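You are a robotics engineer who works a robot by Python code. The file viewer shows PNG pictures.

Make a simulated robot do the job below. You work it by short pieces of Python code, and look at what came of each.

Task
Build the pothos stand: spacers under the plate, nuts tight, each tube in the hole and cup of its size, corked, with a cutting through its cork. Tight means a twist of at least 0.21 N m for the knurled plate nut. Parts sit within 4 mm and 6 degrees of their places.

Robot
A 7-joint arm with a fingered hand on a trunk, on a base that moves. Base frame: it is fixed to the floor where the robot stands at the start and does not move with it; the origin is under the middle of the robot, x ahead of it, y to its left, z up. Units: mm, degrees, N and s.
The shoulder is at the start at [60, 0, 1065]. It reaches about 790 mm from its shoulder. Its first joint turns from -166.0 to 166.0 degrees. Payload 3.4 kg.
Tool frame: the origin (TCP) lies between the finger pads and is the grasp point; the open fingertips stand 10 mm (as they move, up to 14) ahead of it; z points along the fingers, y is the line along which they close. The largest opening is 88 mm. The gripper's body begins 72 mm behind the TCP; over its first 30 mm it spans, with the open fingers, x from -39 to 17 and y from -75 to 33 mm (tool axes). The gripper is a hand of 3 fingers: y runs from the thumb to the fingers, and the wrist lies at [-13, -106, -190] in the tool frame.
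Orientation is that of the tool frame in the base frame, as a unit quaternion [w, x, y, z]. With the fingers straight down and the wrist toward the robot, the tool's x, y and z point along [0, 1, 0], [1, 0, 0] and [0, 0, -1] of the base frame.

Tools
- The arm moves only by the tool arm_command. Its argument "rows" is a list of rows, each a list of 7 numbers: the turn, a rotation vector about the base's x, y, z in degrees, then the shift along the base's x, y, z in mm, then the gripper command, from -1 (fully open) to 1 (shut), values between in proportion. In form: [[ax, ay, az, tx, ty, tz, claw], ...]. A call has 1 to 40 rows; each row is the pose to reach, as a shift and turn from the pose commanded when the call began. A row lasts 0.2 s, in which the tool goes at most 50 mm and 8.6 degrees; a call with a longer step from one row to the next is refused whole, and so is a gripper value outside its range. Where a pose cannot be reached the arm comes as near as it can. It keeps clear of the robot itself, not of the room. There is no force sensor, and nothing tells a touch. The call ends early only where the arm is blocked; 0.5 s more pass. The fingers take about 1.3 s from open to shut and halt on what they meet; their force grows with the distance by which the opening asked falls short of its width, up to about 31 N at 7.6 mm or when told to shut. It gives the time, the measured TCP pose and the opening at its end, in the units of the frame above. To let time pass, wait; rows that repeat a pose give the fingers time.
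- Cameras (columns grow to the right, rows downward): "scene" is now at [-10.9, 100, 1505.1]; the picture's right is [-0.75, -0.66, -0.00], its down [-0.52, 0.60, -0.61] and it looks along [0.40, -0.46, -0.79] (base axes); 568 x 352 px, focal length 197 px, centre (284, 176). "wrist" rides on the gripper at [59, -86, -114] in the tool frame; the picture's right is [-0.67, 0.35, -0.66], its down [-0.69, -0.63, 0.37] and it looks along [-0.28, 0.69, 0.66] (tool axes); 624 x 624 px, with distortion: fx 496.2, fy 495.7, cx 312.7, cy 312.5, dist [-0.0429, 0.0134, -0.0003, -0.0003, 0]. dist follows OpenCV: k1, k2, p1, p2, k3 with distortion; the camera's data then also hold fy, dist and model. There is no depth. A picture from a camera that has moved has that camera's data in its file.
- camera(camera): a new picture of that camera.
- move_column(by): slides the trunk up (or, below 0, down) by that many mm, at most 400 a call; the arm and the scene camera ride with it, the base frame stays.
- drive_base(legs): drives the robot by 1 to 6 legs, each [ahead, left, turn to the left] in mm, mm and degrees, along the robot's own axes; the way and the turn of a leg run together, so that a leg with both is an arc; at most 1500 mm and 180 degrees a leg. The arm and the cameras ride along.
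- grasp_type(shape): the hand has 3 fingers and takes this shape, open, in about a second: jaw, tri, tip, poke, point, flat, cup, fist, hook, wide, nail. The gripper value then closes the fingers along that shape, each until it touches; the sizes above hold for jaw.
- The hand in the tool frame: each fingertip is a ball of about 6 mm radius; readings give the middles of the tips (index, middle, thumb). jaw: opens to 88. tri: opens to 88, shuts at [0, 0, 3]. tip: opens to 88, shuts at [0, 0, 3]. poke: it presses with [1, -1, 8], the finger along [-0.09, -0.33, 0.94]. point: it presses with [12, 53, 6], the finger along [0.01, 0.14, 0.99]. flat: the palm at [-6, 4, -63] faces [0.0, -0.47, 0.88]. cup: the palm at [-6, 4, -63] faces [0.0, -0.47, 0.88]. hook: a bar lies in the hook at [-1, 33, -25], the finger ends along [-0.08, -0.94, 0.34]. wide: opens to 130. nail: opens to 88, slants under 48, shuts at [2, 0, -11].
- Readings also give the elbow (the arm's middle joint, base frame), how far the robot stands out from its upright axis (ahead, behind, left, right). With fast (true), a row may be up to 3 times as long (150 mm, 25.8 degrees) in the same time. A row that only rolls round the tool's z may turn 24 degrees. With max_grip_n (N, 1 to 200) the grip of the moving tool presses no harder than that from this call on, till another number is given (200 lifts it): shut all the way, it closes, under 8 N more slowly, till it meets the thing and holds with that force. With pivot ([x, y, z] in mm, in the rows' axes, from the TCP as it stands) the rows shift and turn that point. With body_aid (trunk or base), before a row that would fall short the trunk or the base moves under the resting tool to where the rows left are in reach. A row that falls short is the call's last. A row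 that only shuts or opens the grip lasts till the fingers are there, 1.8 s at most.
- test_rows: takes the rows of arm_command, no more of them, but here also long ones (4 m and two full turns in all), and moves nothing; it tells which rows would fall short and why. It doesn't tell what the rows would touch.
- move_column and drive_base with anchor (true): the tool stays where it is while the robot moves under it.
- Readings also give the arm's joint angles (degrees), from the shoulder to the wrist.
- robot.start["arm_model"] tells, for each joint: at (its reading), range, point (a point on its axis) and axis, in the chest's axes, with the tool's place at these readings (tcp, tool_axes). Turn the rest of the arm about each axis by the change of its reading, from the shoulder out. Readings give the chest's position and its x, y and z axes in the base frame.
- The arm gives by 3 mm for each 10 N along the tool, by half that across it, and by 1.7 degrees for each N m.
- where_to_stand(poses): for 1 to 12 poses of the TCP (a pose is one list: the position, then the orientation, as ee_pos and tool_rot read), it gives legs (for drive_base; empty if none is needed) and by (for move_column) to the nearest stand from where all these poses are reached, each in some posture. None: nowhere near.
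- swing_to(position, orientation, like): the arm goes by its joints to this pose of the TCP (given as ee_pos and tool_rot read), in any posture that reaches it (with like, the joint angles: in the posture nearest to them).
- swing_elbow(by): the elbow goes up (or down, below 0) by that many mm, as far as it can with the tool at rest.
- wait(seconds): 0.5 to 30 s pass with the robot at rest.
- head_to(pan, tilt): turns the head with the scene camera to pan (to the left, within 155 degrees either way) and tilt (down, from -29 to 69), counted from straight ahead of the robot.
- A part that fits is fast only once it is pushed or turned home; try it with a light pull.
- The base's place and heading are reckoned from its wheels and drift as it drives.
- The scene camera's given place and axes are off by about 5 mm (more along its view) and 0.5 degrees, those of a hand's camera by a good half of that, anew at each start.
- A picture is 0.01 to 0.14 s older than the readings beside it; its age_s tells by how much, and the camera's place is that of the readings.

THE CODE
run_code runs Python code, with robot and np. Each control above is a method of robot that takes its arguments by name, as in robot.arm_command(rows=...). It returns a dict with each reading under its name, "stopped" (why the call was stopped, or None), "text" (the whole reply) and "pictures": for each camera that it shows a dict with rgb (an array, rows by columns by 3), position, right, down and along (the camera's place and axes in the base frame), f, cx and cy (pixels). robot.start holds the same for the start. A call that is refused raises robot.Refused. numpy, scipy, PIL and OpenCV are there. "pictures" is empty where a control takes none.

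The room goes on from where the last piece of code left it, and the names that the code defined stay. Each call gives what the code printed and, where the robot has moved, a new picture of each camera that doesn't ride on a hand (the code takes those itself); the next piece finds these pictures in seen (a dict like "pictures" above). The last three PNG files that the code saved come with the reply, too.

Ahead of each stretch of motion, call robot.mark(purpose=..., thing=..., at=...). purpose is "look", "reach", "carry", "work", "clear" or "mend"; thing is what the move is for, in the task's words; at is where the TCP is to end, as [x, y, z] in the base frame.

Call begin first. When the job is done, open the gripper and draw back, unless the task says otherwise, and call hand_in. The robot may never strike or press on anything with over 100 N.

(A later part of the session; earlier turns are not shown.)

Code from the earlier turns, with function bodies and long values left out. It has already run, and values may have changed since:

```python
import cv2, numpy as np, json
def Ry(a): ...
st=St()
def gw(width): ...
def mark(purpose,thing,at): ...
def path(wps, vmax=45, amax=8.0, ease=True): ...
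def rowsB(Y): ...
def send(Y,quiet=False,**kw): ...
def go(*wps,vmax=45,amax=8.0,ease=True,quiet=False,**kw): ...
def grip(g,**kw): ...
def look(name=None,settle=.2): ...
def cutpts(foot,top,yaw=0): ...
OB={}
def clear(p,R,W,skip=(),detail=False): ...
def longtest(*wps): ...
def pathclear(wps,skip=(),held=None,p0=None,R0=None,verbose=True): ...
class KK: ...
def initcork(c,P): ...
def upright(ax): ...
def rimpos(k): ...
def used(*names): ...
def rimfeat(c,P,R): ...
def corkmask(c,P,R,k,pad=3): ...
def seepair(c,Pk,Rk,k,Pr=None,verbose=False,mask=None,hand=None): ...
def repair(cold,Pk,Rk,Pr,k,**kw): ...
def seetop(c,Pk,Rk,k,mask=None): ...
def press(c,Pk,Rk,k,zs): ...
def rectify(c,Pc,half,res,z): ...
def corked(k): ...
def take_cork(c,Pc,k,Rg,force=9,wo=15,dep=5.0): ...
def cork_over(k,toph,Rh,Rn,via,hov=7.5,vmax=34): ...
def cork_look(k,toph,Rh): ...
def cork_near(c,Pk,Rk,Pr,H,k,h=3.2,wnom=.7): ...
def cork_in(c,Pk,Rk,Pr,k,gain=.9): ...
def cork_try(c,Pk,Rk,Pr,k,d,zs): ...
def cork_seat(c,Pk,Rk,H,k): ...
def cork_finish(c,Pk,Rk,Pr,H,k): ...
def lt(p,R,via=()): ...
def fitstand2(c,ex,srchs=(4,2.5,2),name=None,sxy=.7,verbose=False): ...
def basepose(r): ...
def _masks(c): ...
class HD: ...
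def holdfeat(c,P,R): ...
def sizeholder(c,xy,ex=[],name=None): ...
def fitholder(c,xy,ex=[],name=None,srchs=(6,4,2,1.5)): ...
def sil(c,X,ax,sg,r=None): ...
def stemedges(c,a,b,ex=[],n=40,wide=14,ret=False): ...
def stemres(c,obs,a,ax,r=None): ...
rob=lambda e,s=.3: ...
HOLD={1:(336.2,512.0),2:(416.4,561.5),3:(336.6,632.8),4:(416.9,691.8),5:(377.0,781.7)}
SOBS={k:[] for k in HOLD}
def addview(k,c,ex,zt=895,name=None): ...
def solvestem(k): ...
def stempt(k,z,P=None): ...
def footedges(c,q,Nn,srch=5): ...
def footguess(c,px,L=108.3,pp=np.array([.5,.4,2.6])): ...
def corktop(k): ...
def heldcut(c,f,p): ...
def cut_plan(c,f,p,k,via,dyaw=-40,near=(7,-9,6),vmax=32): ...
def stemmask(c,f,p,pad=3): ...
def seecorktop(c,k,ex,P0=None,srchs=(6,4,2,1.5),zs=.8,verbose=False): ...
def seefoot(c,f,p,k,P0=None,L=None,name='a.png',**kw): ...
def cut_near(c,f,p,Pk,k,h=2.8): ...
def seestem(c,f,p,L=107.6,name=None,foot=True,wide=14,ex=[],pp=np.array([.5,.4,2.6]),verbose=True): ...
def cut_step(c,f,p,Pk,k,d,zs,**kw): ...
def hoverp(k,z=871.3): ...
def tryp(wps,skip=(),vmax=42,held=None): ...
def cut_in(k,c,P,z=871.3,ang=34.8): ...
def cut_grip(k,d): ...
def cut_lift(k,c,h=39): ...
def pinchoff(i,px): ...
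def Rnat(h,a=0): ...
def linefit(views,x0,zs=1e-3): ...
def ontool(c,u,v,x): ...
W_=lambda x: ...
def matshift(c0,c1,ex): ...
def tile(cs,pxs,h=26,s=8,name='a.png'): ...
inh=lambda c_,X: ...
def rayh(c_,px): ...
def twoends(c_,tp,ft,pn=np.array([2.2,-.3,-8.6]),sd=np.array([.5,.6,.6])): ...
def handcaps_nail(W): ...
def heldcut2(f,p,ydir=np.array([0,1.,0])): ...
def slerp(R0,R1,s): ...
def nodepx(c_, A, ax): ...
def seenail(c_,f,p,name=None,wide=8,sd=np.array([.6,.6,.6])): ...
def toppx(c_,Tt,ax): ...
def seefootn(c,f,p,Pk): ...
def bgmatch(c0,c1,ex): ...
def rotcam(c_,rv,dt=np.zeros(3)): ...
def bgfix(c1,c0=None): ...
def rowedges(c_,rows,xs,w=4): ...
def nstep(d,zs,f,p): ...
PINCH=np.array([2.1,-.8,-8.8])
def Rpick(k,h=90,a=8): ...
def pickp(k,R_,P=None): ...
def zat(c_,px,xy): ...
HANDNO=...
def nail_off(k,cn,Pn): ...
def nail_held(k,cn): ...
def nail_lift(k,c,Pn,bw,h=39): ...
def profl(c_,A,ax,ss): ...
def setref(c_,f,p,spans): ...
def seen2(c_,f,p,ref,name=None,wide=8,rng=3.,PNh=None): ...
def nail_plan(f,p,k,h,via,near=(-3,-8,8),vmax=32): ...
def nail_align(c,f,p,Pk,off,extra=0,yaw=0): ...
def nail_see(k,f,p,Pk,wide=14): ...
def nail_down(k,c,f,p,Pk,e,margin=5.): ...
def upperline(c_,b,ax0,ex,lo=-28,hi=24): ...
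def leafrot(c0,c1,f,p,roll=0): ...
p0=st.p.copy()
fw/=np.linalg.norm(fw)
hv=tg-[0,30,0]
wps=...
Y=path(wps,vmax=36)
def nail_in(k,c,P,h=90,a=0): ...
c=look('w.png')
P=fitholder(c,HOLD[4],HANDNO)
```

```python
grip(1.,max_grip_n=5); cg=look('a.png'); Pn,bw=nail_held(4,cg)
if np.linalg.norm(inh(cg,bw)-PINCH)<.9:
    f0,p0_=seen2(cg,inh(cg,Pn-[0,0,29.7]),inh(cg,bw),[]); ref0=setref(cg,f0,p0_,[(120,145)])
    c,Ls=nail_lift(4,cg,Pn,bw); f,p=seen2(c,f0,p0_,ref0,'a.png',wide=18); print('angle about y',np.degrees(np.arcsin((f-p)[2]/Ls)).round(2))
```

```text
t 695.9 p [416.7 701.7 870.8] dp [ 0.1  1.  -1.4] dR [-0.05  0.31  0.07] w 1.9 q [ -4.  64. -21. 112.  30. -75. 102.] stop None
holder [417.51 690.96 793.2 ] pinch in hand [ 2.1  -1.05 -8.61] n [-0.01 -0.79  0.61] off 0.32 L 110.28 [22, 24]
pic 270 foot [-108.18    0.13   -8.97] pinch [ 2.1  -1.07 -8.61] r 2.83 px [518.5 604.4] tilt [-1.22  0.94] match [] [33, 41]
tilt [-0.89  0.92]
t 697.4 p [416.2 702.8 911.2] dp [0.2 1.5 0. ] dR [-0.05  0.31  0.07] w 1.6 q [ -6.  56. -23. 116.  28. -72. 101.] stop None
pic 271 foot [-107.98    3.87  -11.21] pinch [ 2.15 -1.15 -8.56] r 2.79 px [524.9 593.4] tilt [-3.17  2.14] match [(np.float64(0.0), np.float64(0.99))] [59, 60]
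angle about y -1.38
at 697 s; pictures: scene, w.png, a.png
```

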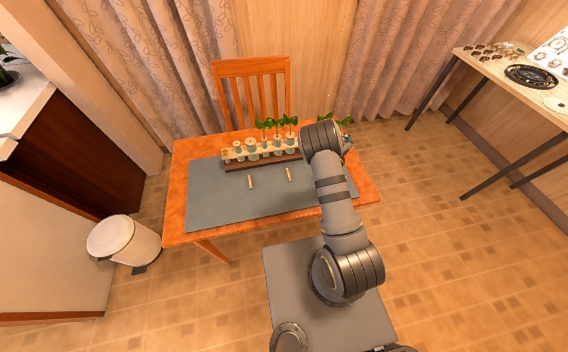

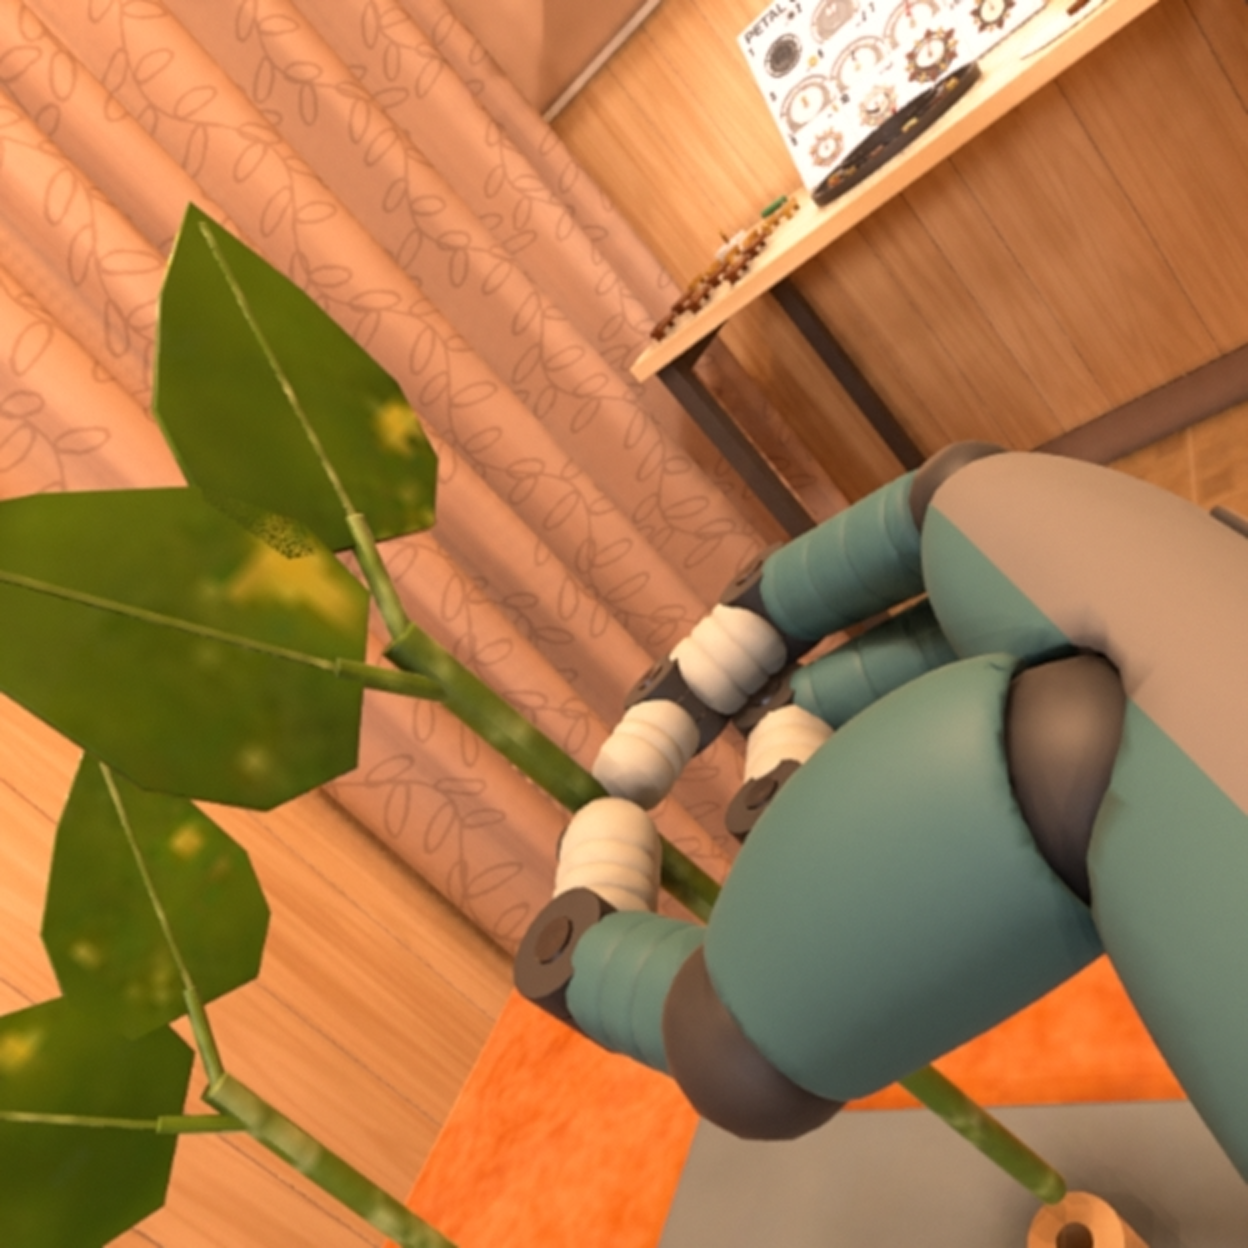

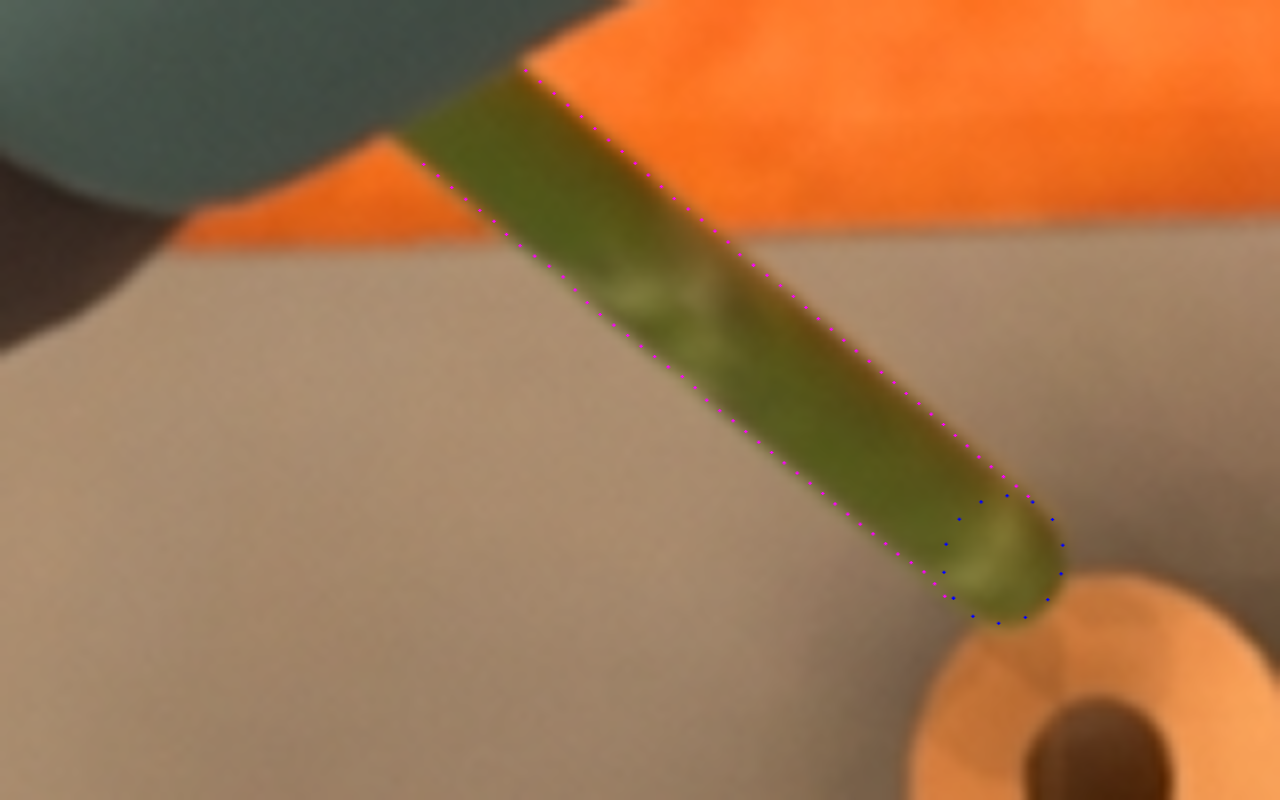

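```python
ref=setref(c,f,p,[(3,30),(120,145)]); del OB['cut4']; cur=4; print(np.abs(ref[0][1]).max())
for h in (70,76):
    for a in (8,15,22):
        R_=Rnat(h,a); t0=corktop(5)-R_@PINCH; print(h,a,[(dz,clear(t0+[0,0,dz],R_,17,(),True)) for dz in (28,34,70)],longtest((t0+[0,0,115],R_),(t0+[0,0,30],R_))[:90])
fa=p+Ry(7).T@(f-p)
Y,t,Rn,ok=nail_plan(fa,p,5,74,[((375,690,960),.1),((230,680,1012),.55),((80,712,1026),.95)],near=(-2,-6,8),vmax=34); print(t,ok)
```

```text
0.14924813450676755
70 8 [(28, (2.3, 'k2', 'tbase')), (34, (8.0, 'k2', 'tbase')), (70, (17.7, 'pl1', 'itip'))] every row is in reach
70 15 [(28, (-2.4, 'k2', 'tbase')), (34, (3.3, 'k2', 'tbase')), (70, (17.8, 'pl1', 'itip'))] every row is in reach
70 22 [(28, (-7.1, 'k2', 'tbase')), (34, (-1.5, 'k2', 'tbase')), (70, (11.7, 'k2', 'body'))] would fall short: row 2 (row 2: the arm is stretched; short by 22.0 mm and 0.0 degrees; th
76 8 [(28, (4.8, 'k2', 'tbase')), (34, (10.0, 'k2', 'tbase')), (70, (16.1, 'pl1', 'itip'))] every row is in reach
76 15 [(28, (0.3, 'k2', 'tbase')), (34, (5.4, 'k2', 'tbase')), (70, (16.2, 'pl1', 'itip'))] every row is in reach
76 22 [(28, (-4.2, 'k2', 'tbase')), (34, (0.7, 'k2', 'tbase')), (70, (16.2, 'pl1', 'itip'))] every row is in reach
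hand (30.8, 'pl1', 'mprox', [51.0, 766.0, 1013.0]) | held (31.4, 'pl1', [51.0, 766.0, 1013.0])
down hand (2.4, 'k2', 'tbase', [53.0, 772.0, 919.0]) | held (15.9, 'pl1', [53.0, 772.0, 919.0])
15 every row is in reach
fingertips at the last pose, as now bent (base frame): [[675.0, -341.0, 1015.0], [652.0, -312.0, 9 | every row is in reach
[-42.  65.  -7.  64.  92. -90.  46.   0.] 128.69131687601586
[  53.36201547  772.15420575 1005.04840945] True
at 697 s; pictures: scene
```

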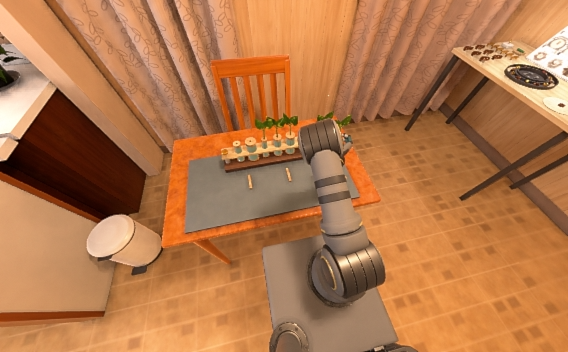

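```python
Y,t,Rn,ok=nail_plan(fa,p,5,76,[((375,690,960),.1),((230,680,1012),.55),((80,712,1026),.95)],near=(-2,-6,8),vmax=34)
if ok:
    mark('carry','cutting 4 to the cork of the second tube from the left',t+[-2,-6,8]); send(Y); c=look('w.png')
```

```text
hand (29.9, 'pl1', 'mprox', [51.0, 766.0, 1013.0]) | held (31.4, 'pl1', [51.0, 766.0, 1013.0])
down hand (3.5, 'k2', 'tbase', [53.0, 772.0, 919.0]) | held (14.7, 'pl1', [53.0, 772.0, 919.0])
15 every row is in reach
fingertips at the last pose, as now bent (base frame): [[676.0, -341.0, 1015.0], [652.0, -313.0, 9 | every row is in reach
[-42.  63.  -7.  67.  90. -89.  48.   0.] 129.0431588297047
t 701.7 p [  51.7  766.2 1010.9] dp [ 0.6 -0.1 -2.1] dR [-0.39 -0.33  0.46] w 1.4 q [-38.  63.  -1.  67.  85. -91.  47.] stop None
at 702 s; pictures: scene, w.png
```

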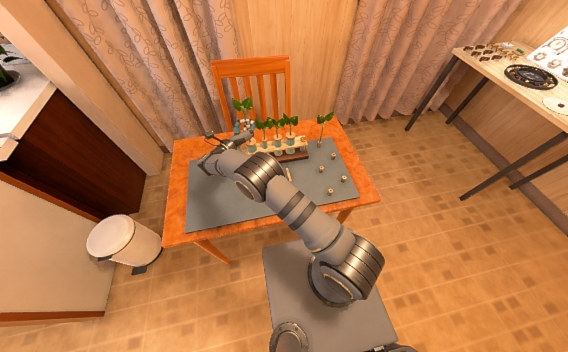

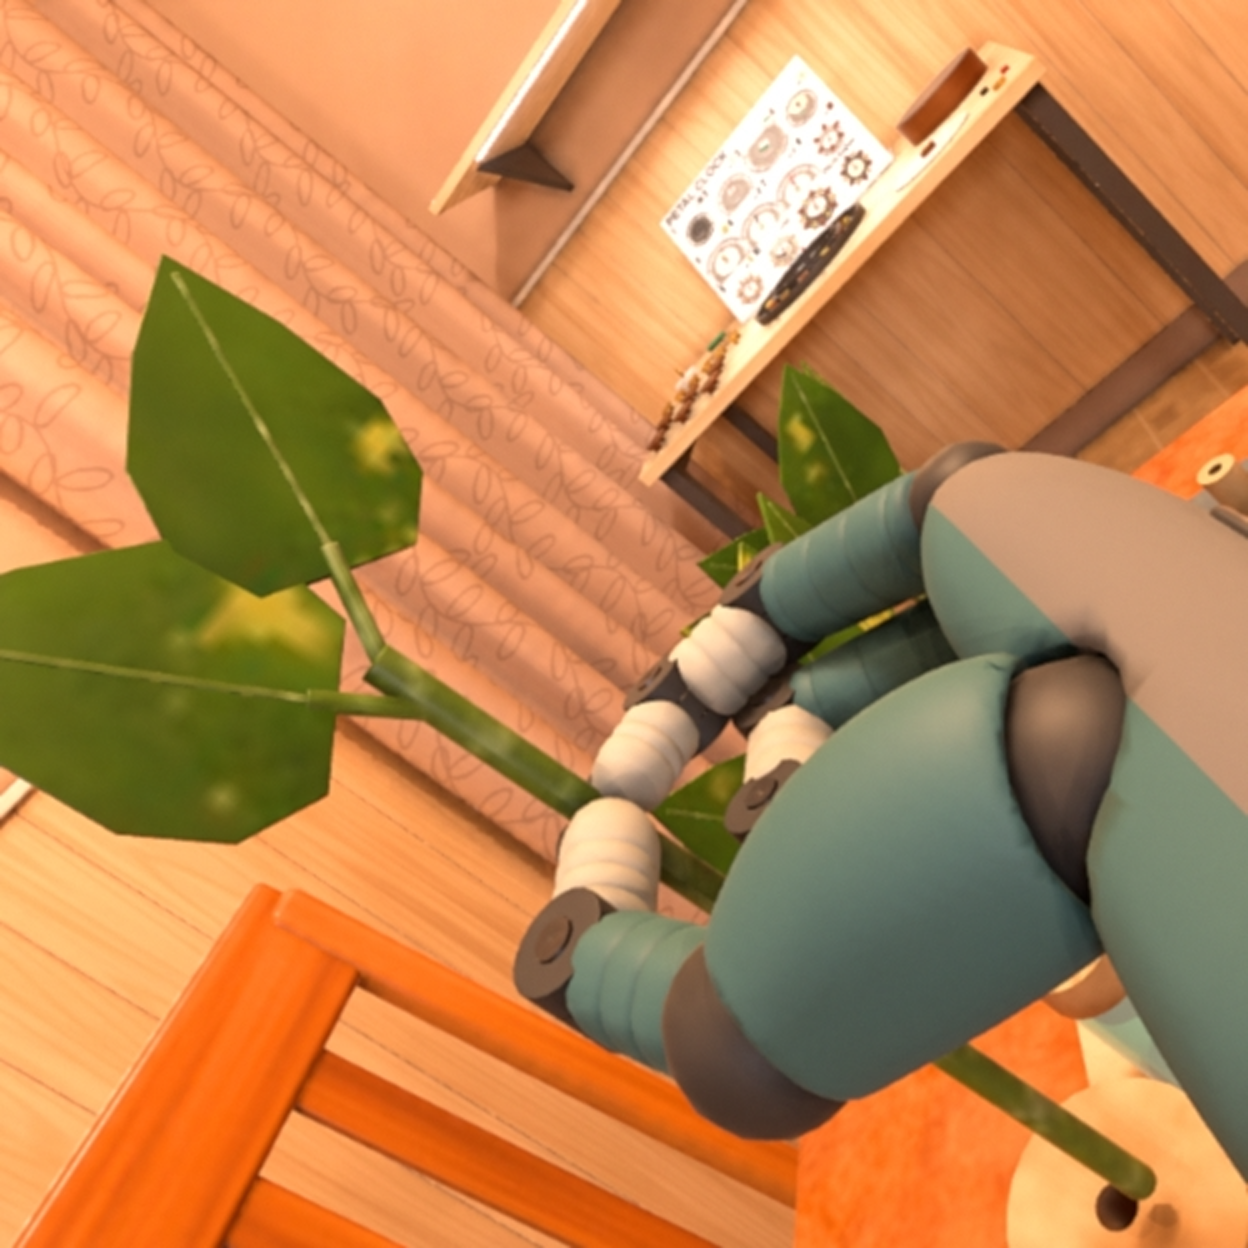

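```python
f=footguess(c,(568.5,590.5),Ls,p); c,f,p,Pk,e=nail_see(5,f,p,corktop(5)+[1,-.5,.4],wide=8)
Y,tp=nail_align(c,f,p,Pk,np.array([0,0,2.6]),extra=.3)
if np.abs(e).max()<20:
    mark('carry','cutting 4 into the cork',tp); send(Y); c,f,p,Pk,e=nail_see(5,f,p,Pk,wide=8)
```

```text
pic 273 foot [-106.14    3.97  -27.99] pinch [ 2.22 -1.58 -8.28] r 2.79 px [569.6 590.4] tilt [-0.03  2.05] match [(np.float64(0.0), np.float64(0.93)), (np.float64(0.0), np.float64(0.98))] [63, 64]
angle about y -10.29
P [ 50.14 763.27 896.32] yaw 0.0 tilt [ 0.1 -0. ] sd [0.2 0.2 0.3 0.3 0.3 0.6] [(0, 15, 0.15), (1, 10, 0.02)]
foot-hole [-1.47 -8.78  6.35] hand dev [ 1.04  0.09 -1.23]
d [ 1.5  4.9 -3.4] rv [ 2.3 -0.   0. ] ff [-106.     4.   -28.6]
every row is in reach
fingerti (23.4, 'pl1', 'mprox') every row is in reach
t 703.0 p [  53.7  771.1 1010.9] dp [1.1 0.  1.2] dR [0.09 0.06 0.55] w 1.4 q [-38.  65.  -1.  65.  84. -92.  49.] stop None
pic 274 foot [-106.13    3.93  -28.06] pinch [ 2.22 -1.59 -8.29] r 2.81 px [569.8 590.5] tilt [ 0.2  -0.44] match [(np.float64(0.0), np.float64(0.9)), (np.float64(0.0), np.float64(0.99))] [63, 64]
angle about y -10.33
P [ 50.94 763.64 896.38] yaw -0.0 tilt [-0.3 -0. ] sd [0.3 0.2 0.4 0.3 0.3 0.6] [(0, 12, 0.09), (1, 9, 0.1)]
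foot-hole [-1.3   0.36  4.25] hand dev [ 0.92 -0.01  0.49]
at 703 s; pictures: scene, w.png, a.png
```

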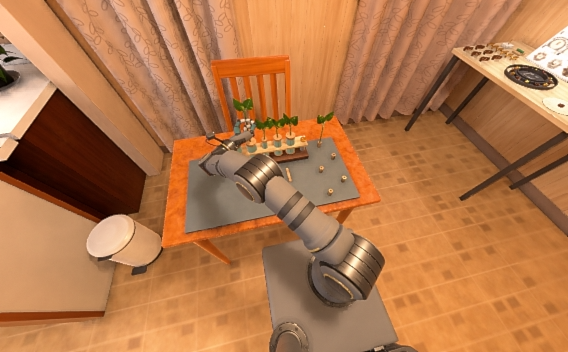

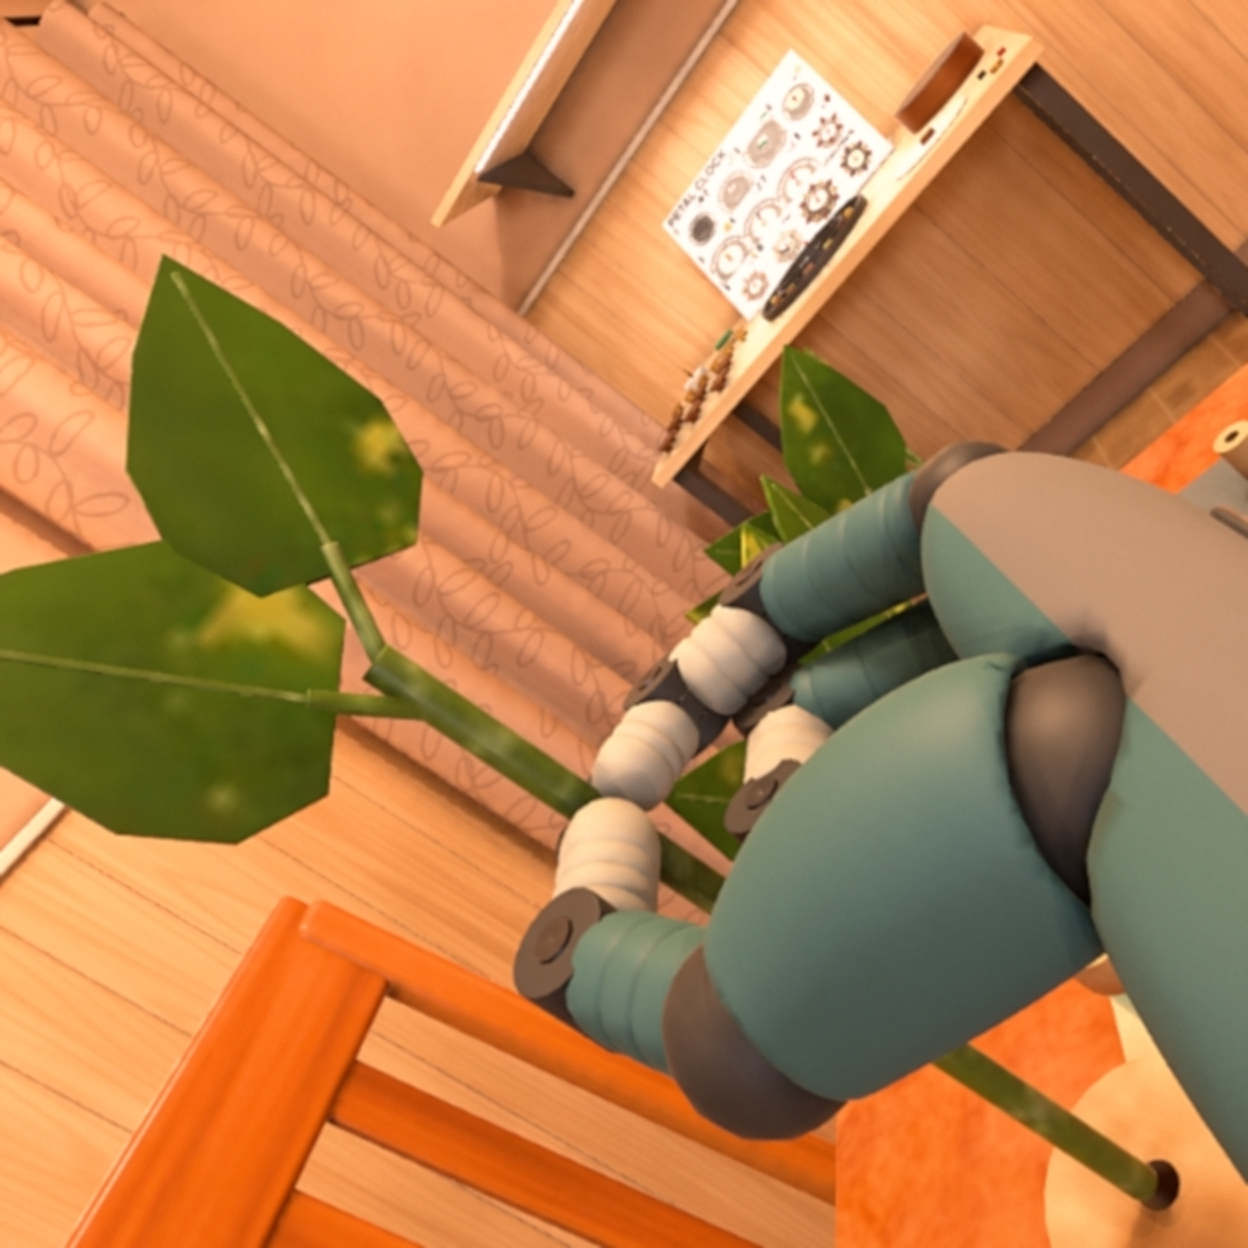

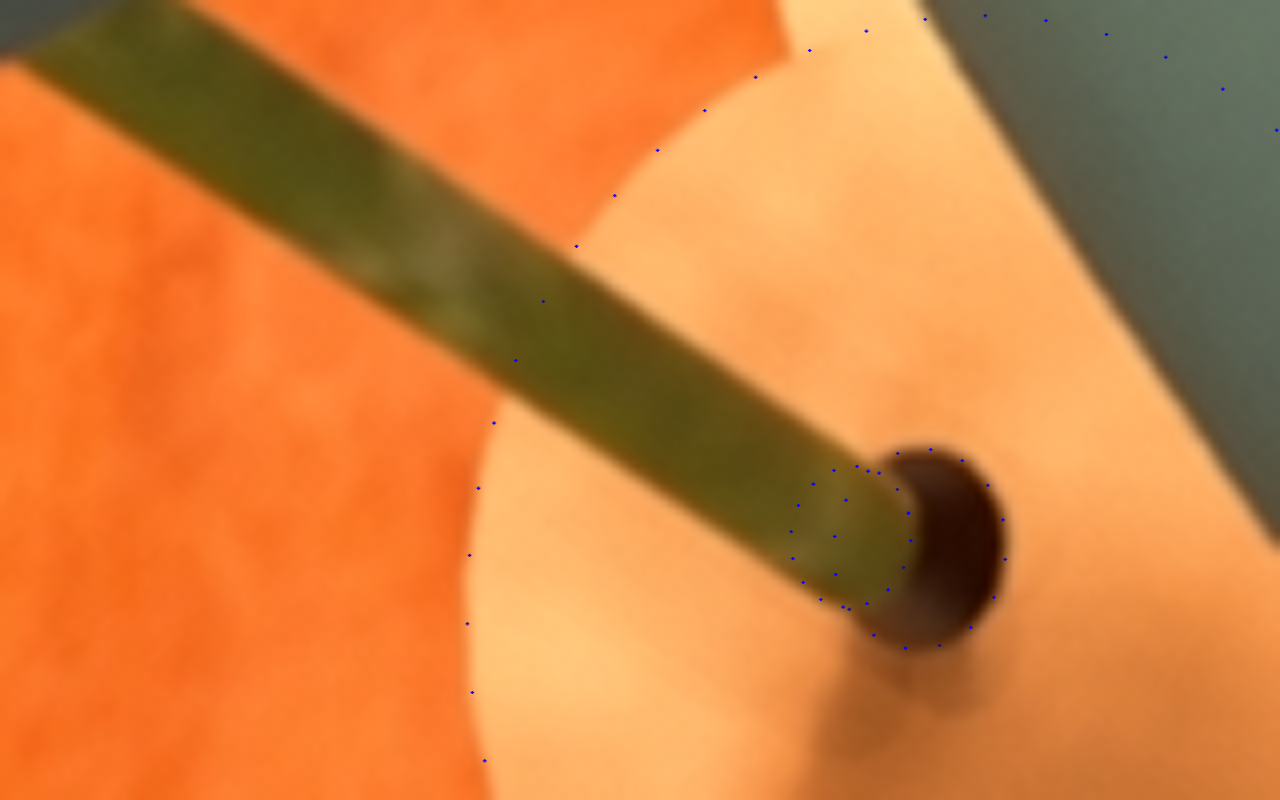

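```python
send(np.array([[0,0,0,1.15,-.3,z,1.] for z in (-.8,-2.5)])); c,f,p,Pk,e=nail_see(5,f,p,Pk,wide=5)
```

```text
t 703.8 p [  53.5  771.2 1006.4] dp [-0.3  0.3 -0.8] dR [-0.08  0.14  0.48] w 1.4 q [-38.  66.  -1.  64.  84. -92.  49.] stop None
pic 275 foot [-106.15    3.91  -28.1 ] pinch [ 2.2  -1.61 -8.34] r 2.79 px [569.9 590.6] tilt [ 0.2  -0.42] match [(np.float64(-0.1), np.float64(0.91)), (np.float64(0.0), np.float64(0.99))] [62, 64]
angle about y -10.32
P [ 50.51 763.63 896.27] yaw -0.0 tilt [-0.1 -0.2] sd [0.3 0.2 0.4 0.3 0.3 0.6] [(0, 11, 0.11), (1, 7, 0.08)]
foot-hole [-0.48  0.62  1.21] hand dev [ 0.19  0.6  -0.14]
at 704 s; pictures: scene, w.png, a.png
```

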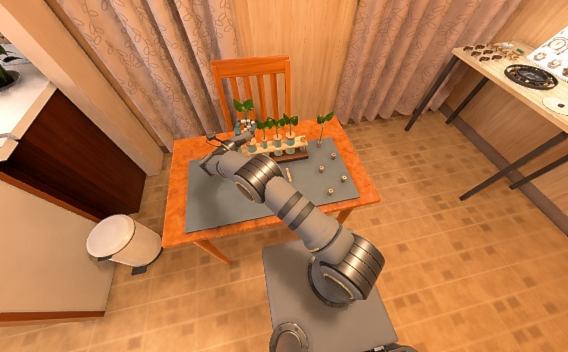

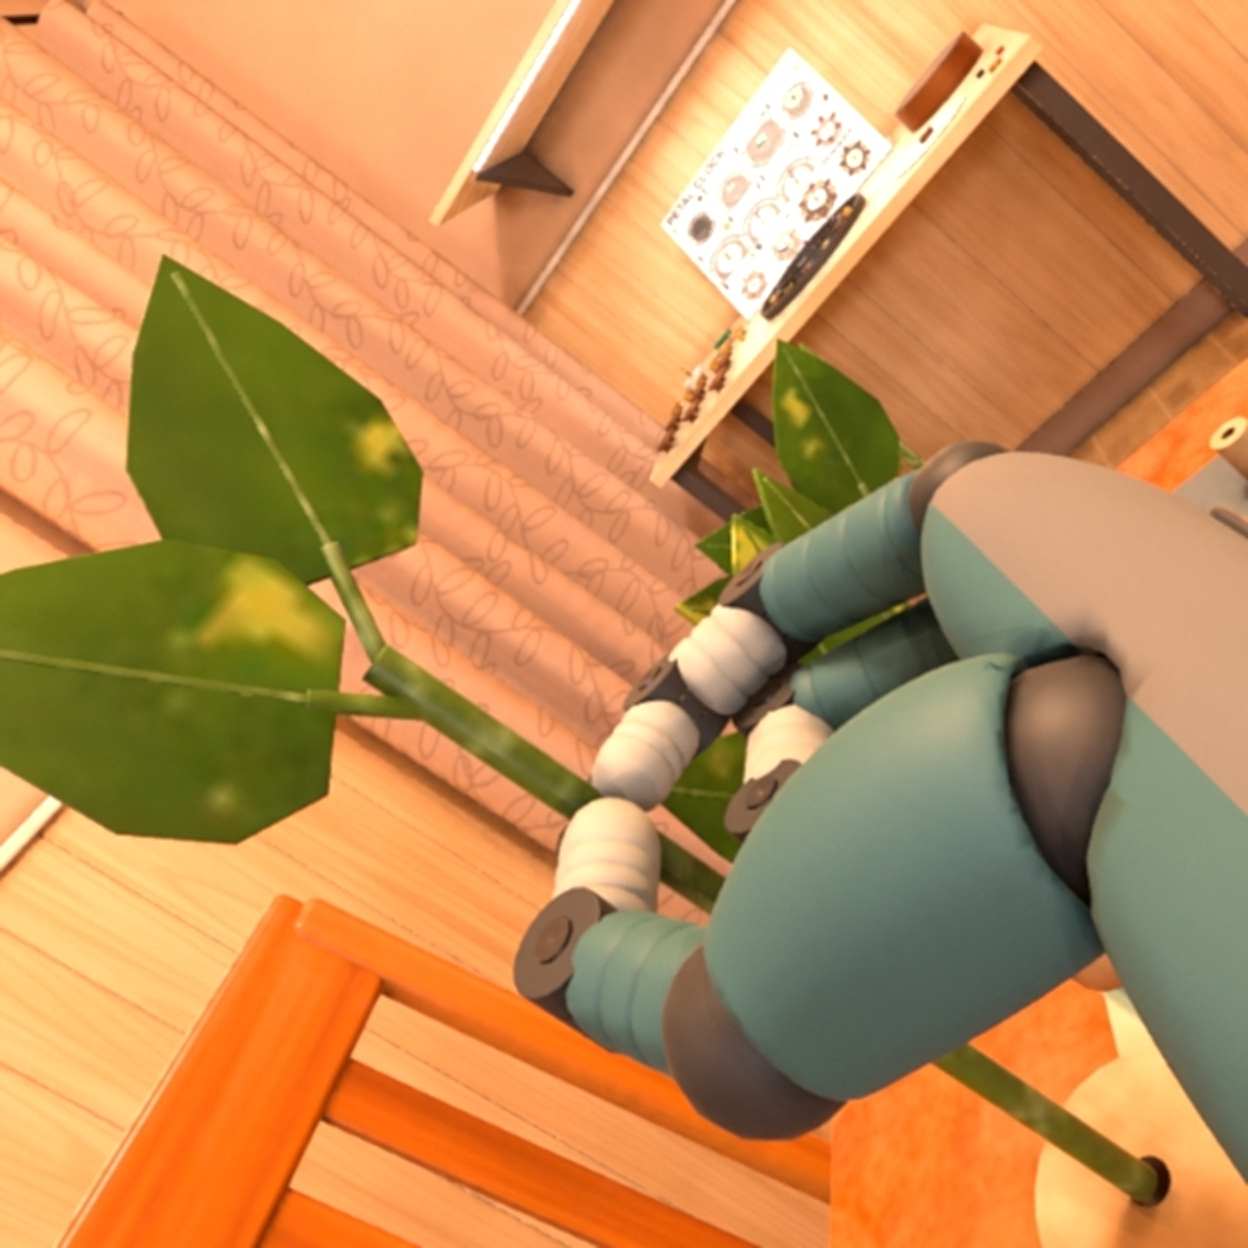

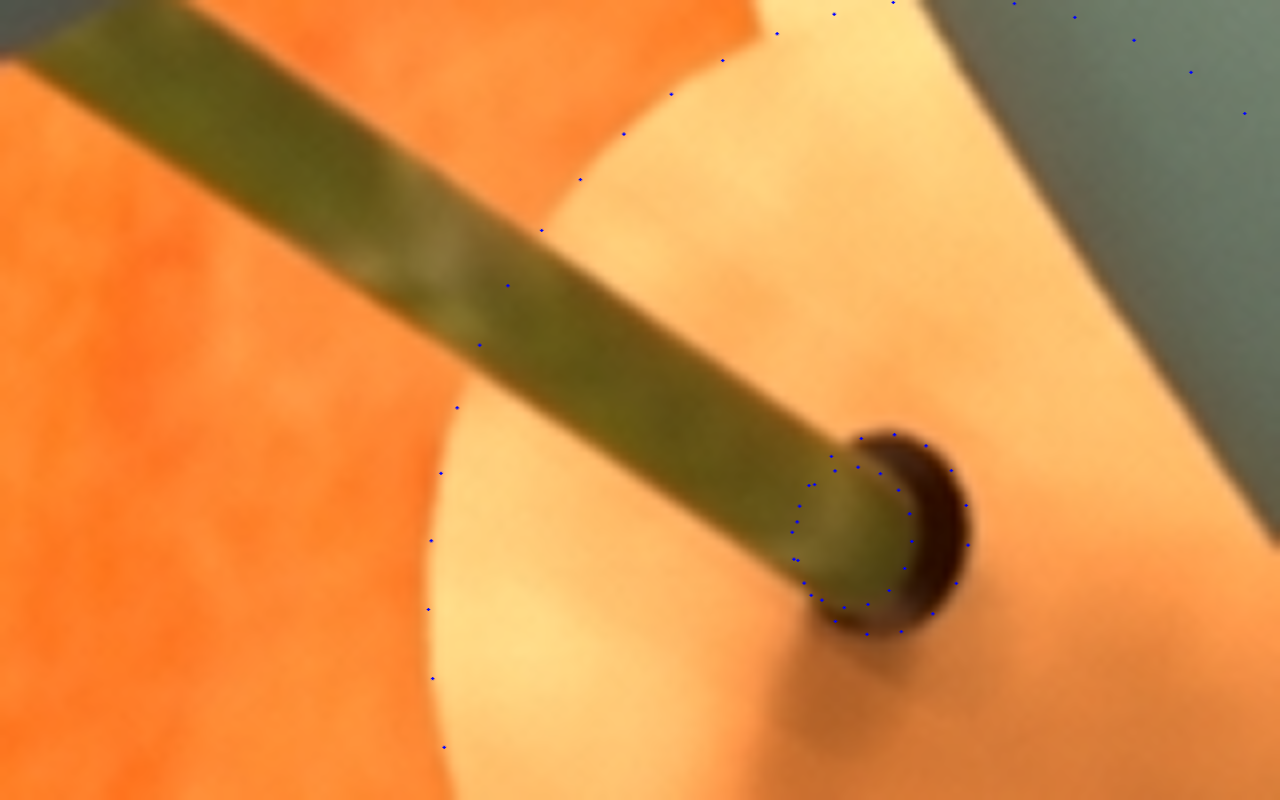

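```python
send(np.array([[0,0,0,.45,-.6,z,1.] for z in (-.4,-2.4,-5.2)])); fk,pk=f.copy(),p.copy(); c,f,p,Pk,e=nail_see(5,f,p,Pk,wide=5); cE=c
```

```text
t 704.8 p [  54.7  771.9 1003.4] dp [0.5 1.6 1.4] dR [-0.08  0.14  0.48] w 1.4 q [-38.  66.  -1.  64.  84. -92.  50.] stop None
pic 276 foot [-106.16    3.95  -28.05] pinch [ 2.2  -1.62 -8.35] r 2.81 px [569.8 590.5] tilt [ 0.11 -0.44] match [(np.float64(0.0), np.float64(0.76)), (np.float64(0.0), np.float64(0.99))] [58, 61]
angle about y -10.29
P [ 51.52 763.79 896.27] yaw 0.0 tilt [-0.   0.1] sd [0.4 0.3 0.4 0.4 0.4 0.6] [(0, 13, 0.14), (1, 1, 0.38)]
foot-hole [-0.59 -0.49 -2.69] hand dev [0.49 0.23 1.17]
at 705 s; pictures: scene, w.png, a.png
```

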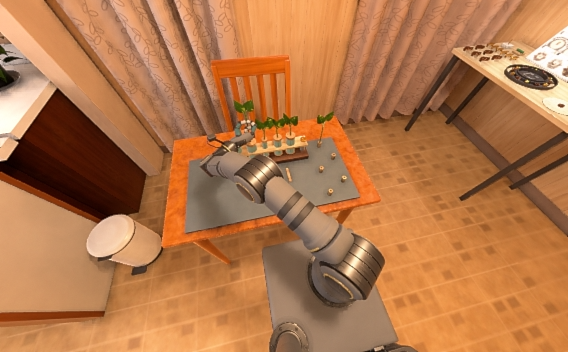

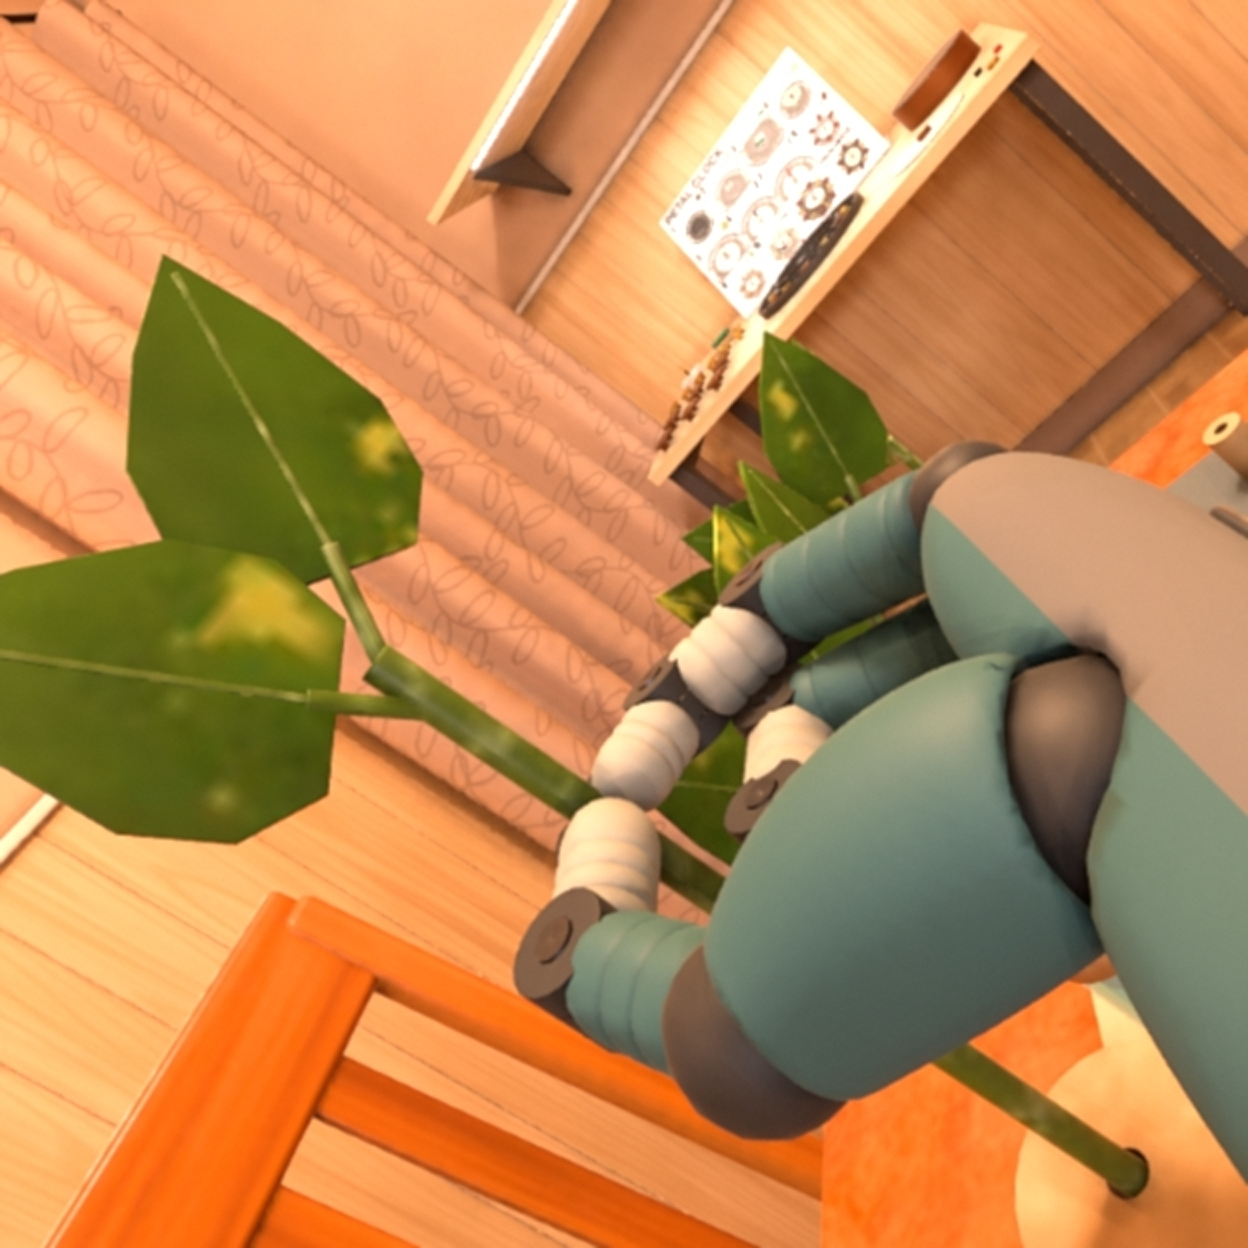

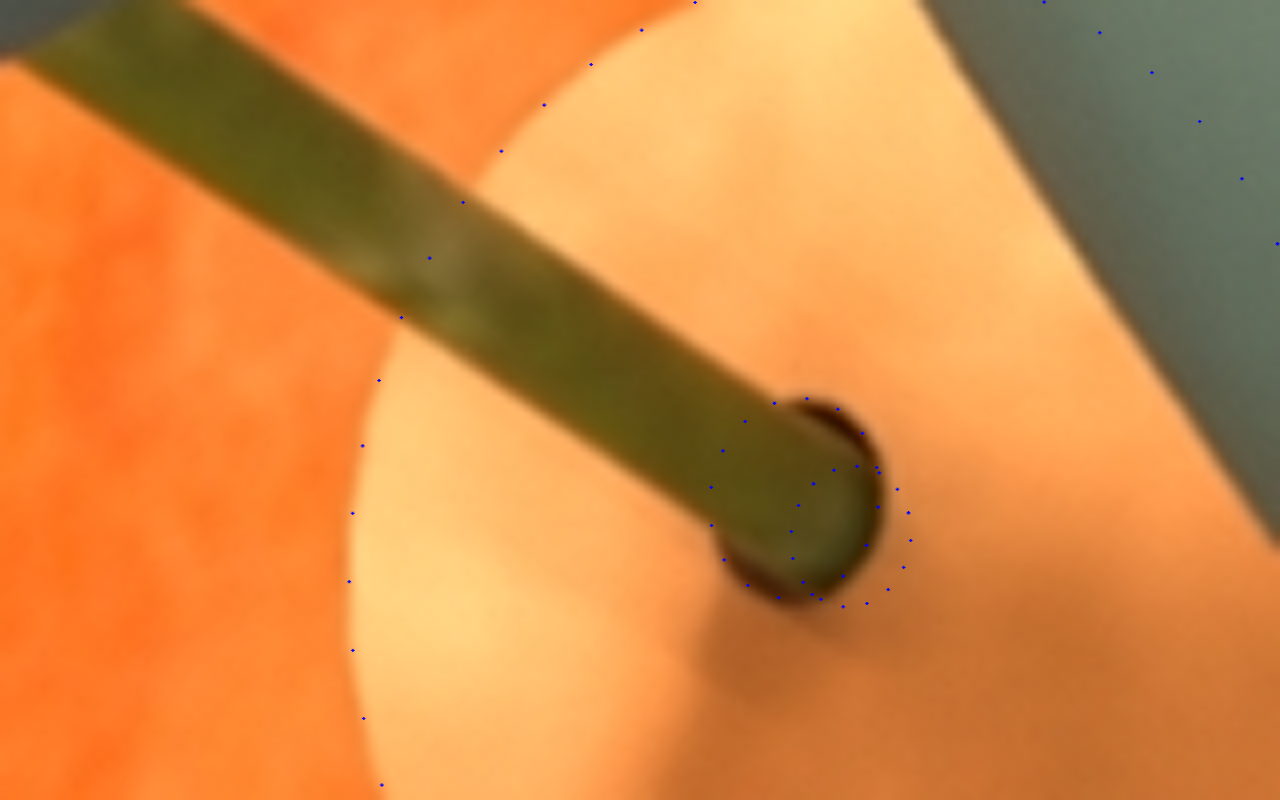

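```python
b_=c['t']+c['Rt']@p; Pk2=np.r_[b_[:2]+[.2,.4],Pk[2]]
rows,ok=nail_down(5,c,f,p,Pk2,e,margin=5.5)
if ok:
    mark('carry','cutting 4 through the cork',st.p+rows[-1,3:6]); send(rows); c=look('w.png'); q0,q1,axw=leafrot(cE,c,f,p)
```

```text
depth 82.0 dxy [0.2 0.4] (5.9, 'k5', 'mprox') (5.9, 'k5', 'mprox')
hand (6.5, 'k2', 'tbase', [54.0, 771.0, 923.0]) | held (16.1, 'pl1', [54.0, 771.0, 923.0])
every row is in reach
fingerti
t 706.8 p [ 57.3 769.6 923.9] dp [ 2.9 -1.   1.2] dR [-0.08  0.14  0.48] w 1.3 q [-38.  80.  -1.  54.  84. -92.  53.] stop None
rot in hand [-0.35 -0.35  0.57  0.02 -0.1  -0.06] sd [0.3  0.22 0.08 0.06 0.15 0.26] n 21 res 0.15 world tilt [ 0.85 -0.27]
at 707 s; pictures: scene, w.png
```

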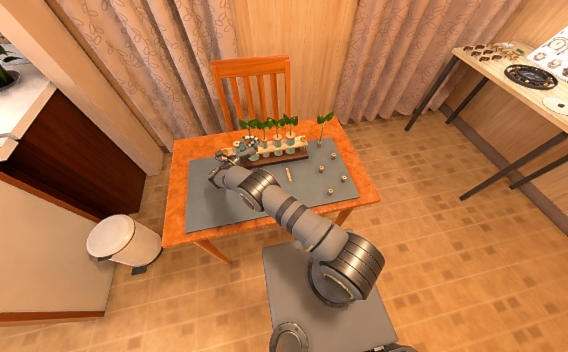

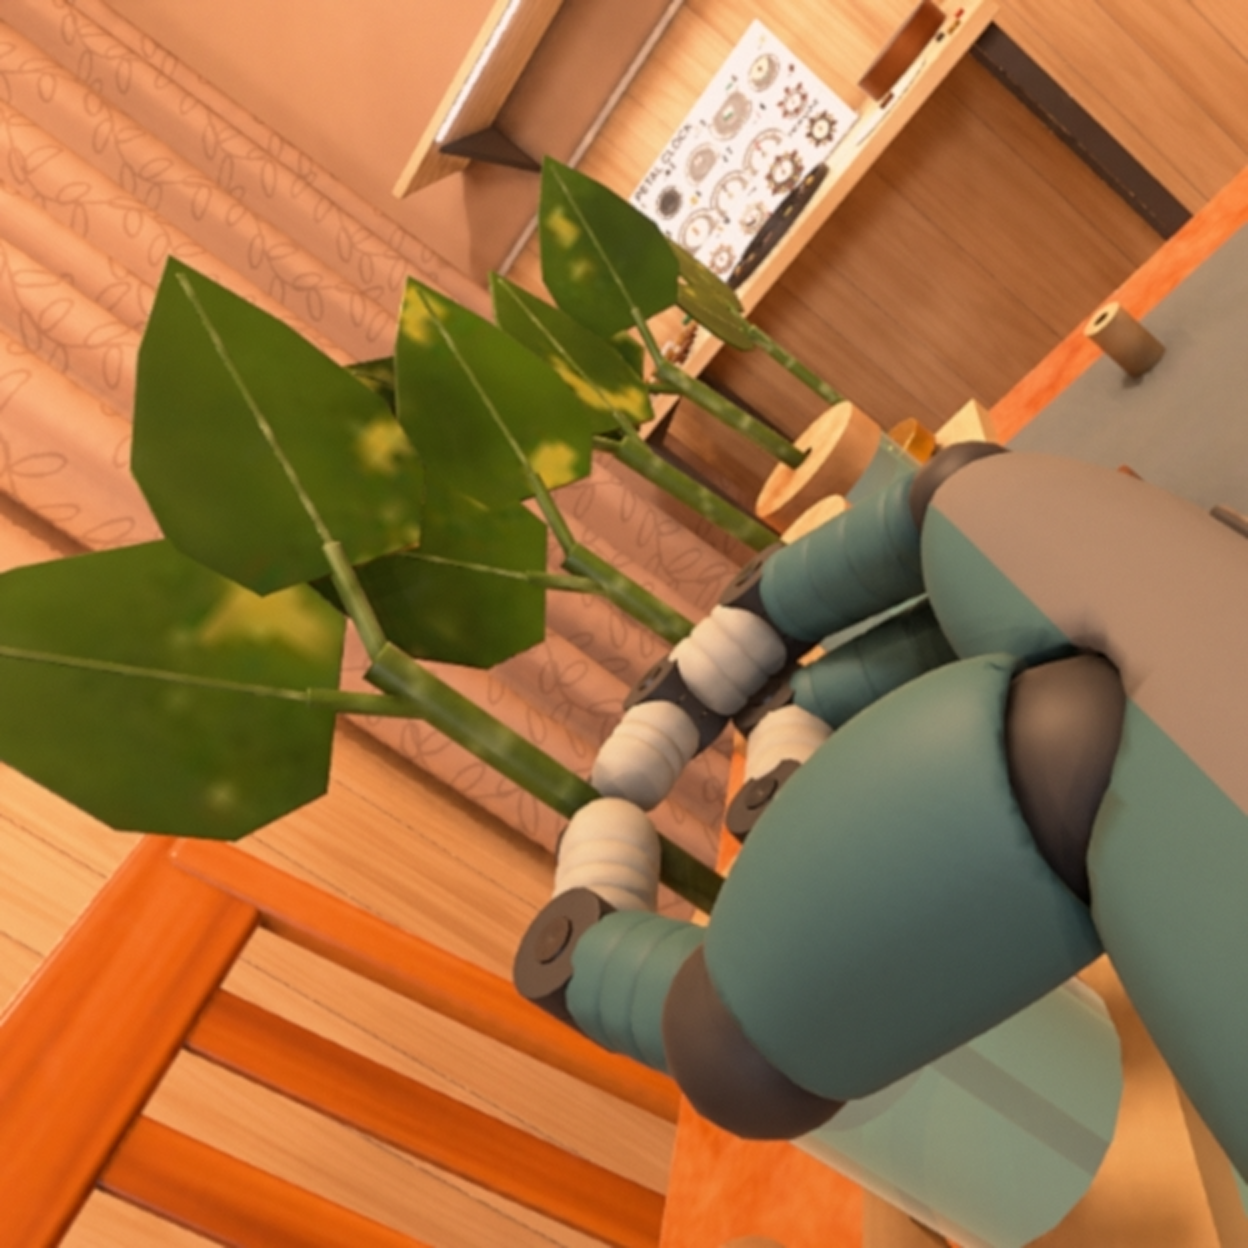

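```python
p0=st.p.copy(); fw=st.R[:,2]*[1,1,0]; fw/=np.linalg.norm(fw)
mark('clear','cutting in the second tube from the left',p0-fw*45); grip(gw(17)); c=look('w.png')
h5=corktop(5); OB['pl5']=cutpts([h5[0],h5[1],796.5],[h5[0],h5[1],944],yaw=-14)
LG=110.; HOLD[5]=(377.8,781.3); Rk_=Rpick(5,90,0); tg=pickp(5,Rk_); hv=tg-[0,30,0]
wps=[(p0-fw*16,st.R,gw(19)),(p0-fw*46+[8,-2,2],slerp(st.R,Rk_,.1),gw(20)),((150,700,918),slerp(st.R,Rk_,.6),gw(22)),((290,705,895),Rk_,gw(22)),(hv+[-14,-28,4],Rk_,gw(22)),(hv,Rk_,gw(22))]
Y=tryp(wps,skip=('pl5',),vmax=36); pathclear(wps[1:],p0=wps[0][0],R0=st.R); pathclear(wps[2:],p0=wps[1][0],R0=wps[1][1]); print(longtest((hv,Rk_),(tg,Rk_),(tg+[0,0,40],Rk_))[:200],clear(tg,Rk_,20,('cut5',),True))
```

```text
t 708.0 p [ 57.2 769.5 923.6] dp [ 2.8 -1.2  0.9] dR [-0.08  0.14  0.48] w 15.8 q [-38.  80.  -1.  54.  84. -92.  53.] stop None
hand (6.1, 'k5', 'mmid', [52.0, 762.0, 923.0]) | held None
Traceback (most recent call last):
  File "code265", line 9, in tryp
    d=pathclear(wps,skip=skip,held=held); Y=path(wps,vmax=vmax); tx=robot.test_rows(rows=rowsB(Y))['text']; T_=track(wps); print(len(Y),tx[:160].replace('\n',' ')); print(' q',T_[-1].round(0),'elbow max',T_[:,3].max().round(0)); return Y
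                                                                                                               ~~~~~^^^^^
  File "code20", line 41, in track
    q,e=ikT(st.p+y[3:6],Rot.from_rotvec(np.radians(y[:3])).as_matrix()@st.R,q,26,ns); out.append(np.r_[q,e])
        ~~~^^^^^^^^^^^^^^^^^^^^^^^^^^^^^^^^^^^^^^^^^^^^^^^^^^^^^^^^^^^^^^^^^^^^^^^^^
  File "code20", line 36, in ikT
    def ikT(p,R,q,it=100,ns=.3): return ik(CR.T@(np.array(p,float)-CP),CR.T@R,q,it,ns)
                                        ~~^^^^^^^^^^^^^^^^^^^^^^^^^^^^^^^^^^^^^^^^^^^^
  File "code4", line 19, in ik
    t,Rc,P,A=fk(q,True)
             ~~^^^^^^^^
TypeError: 'numpy.ndarray' object is not callable
at 708 s; pictures: scene, w.png
```

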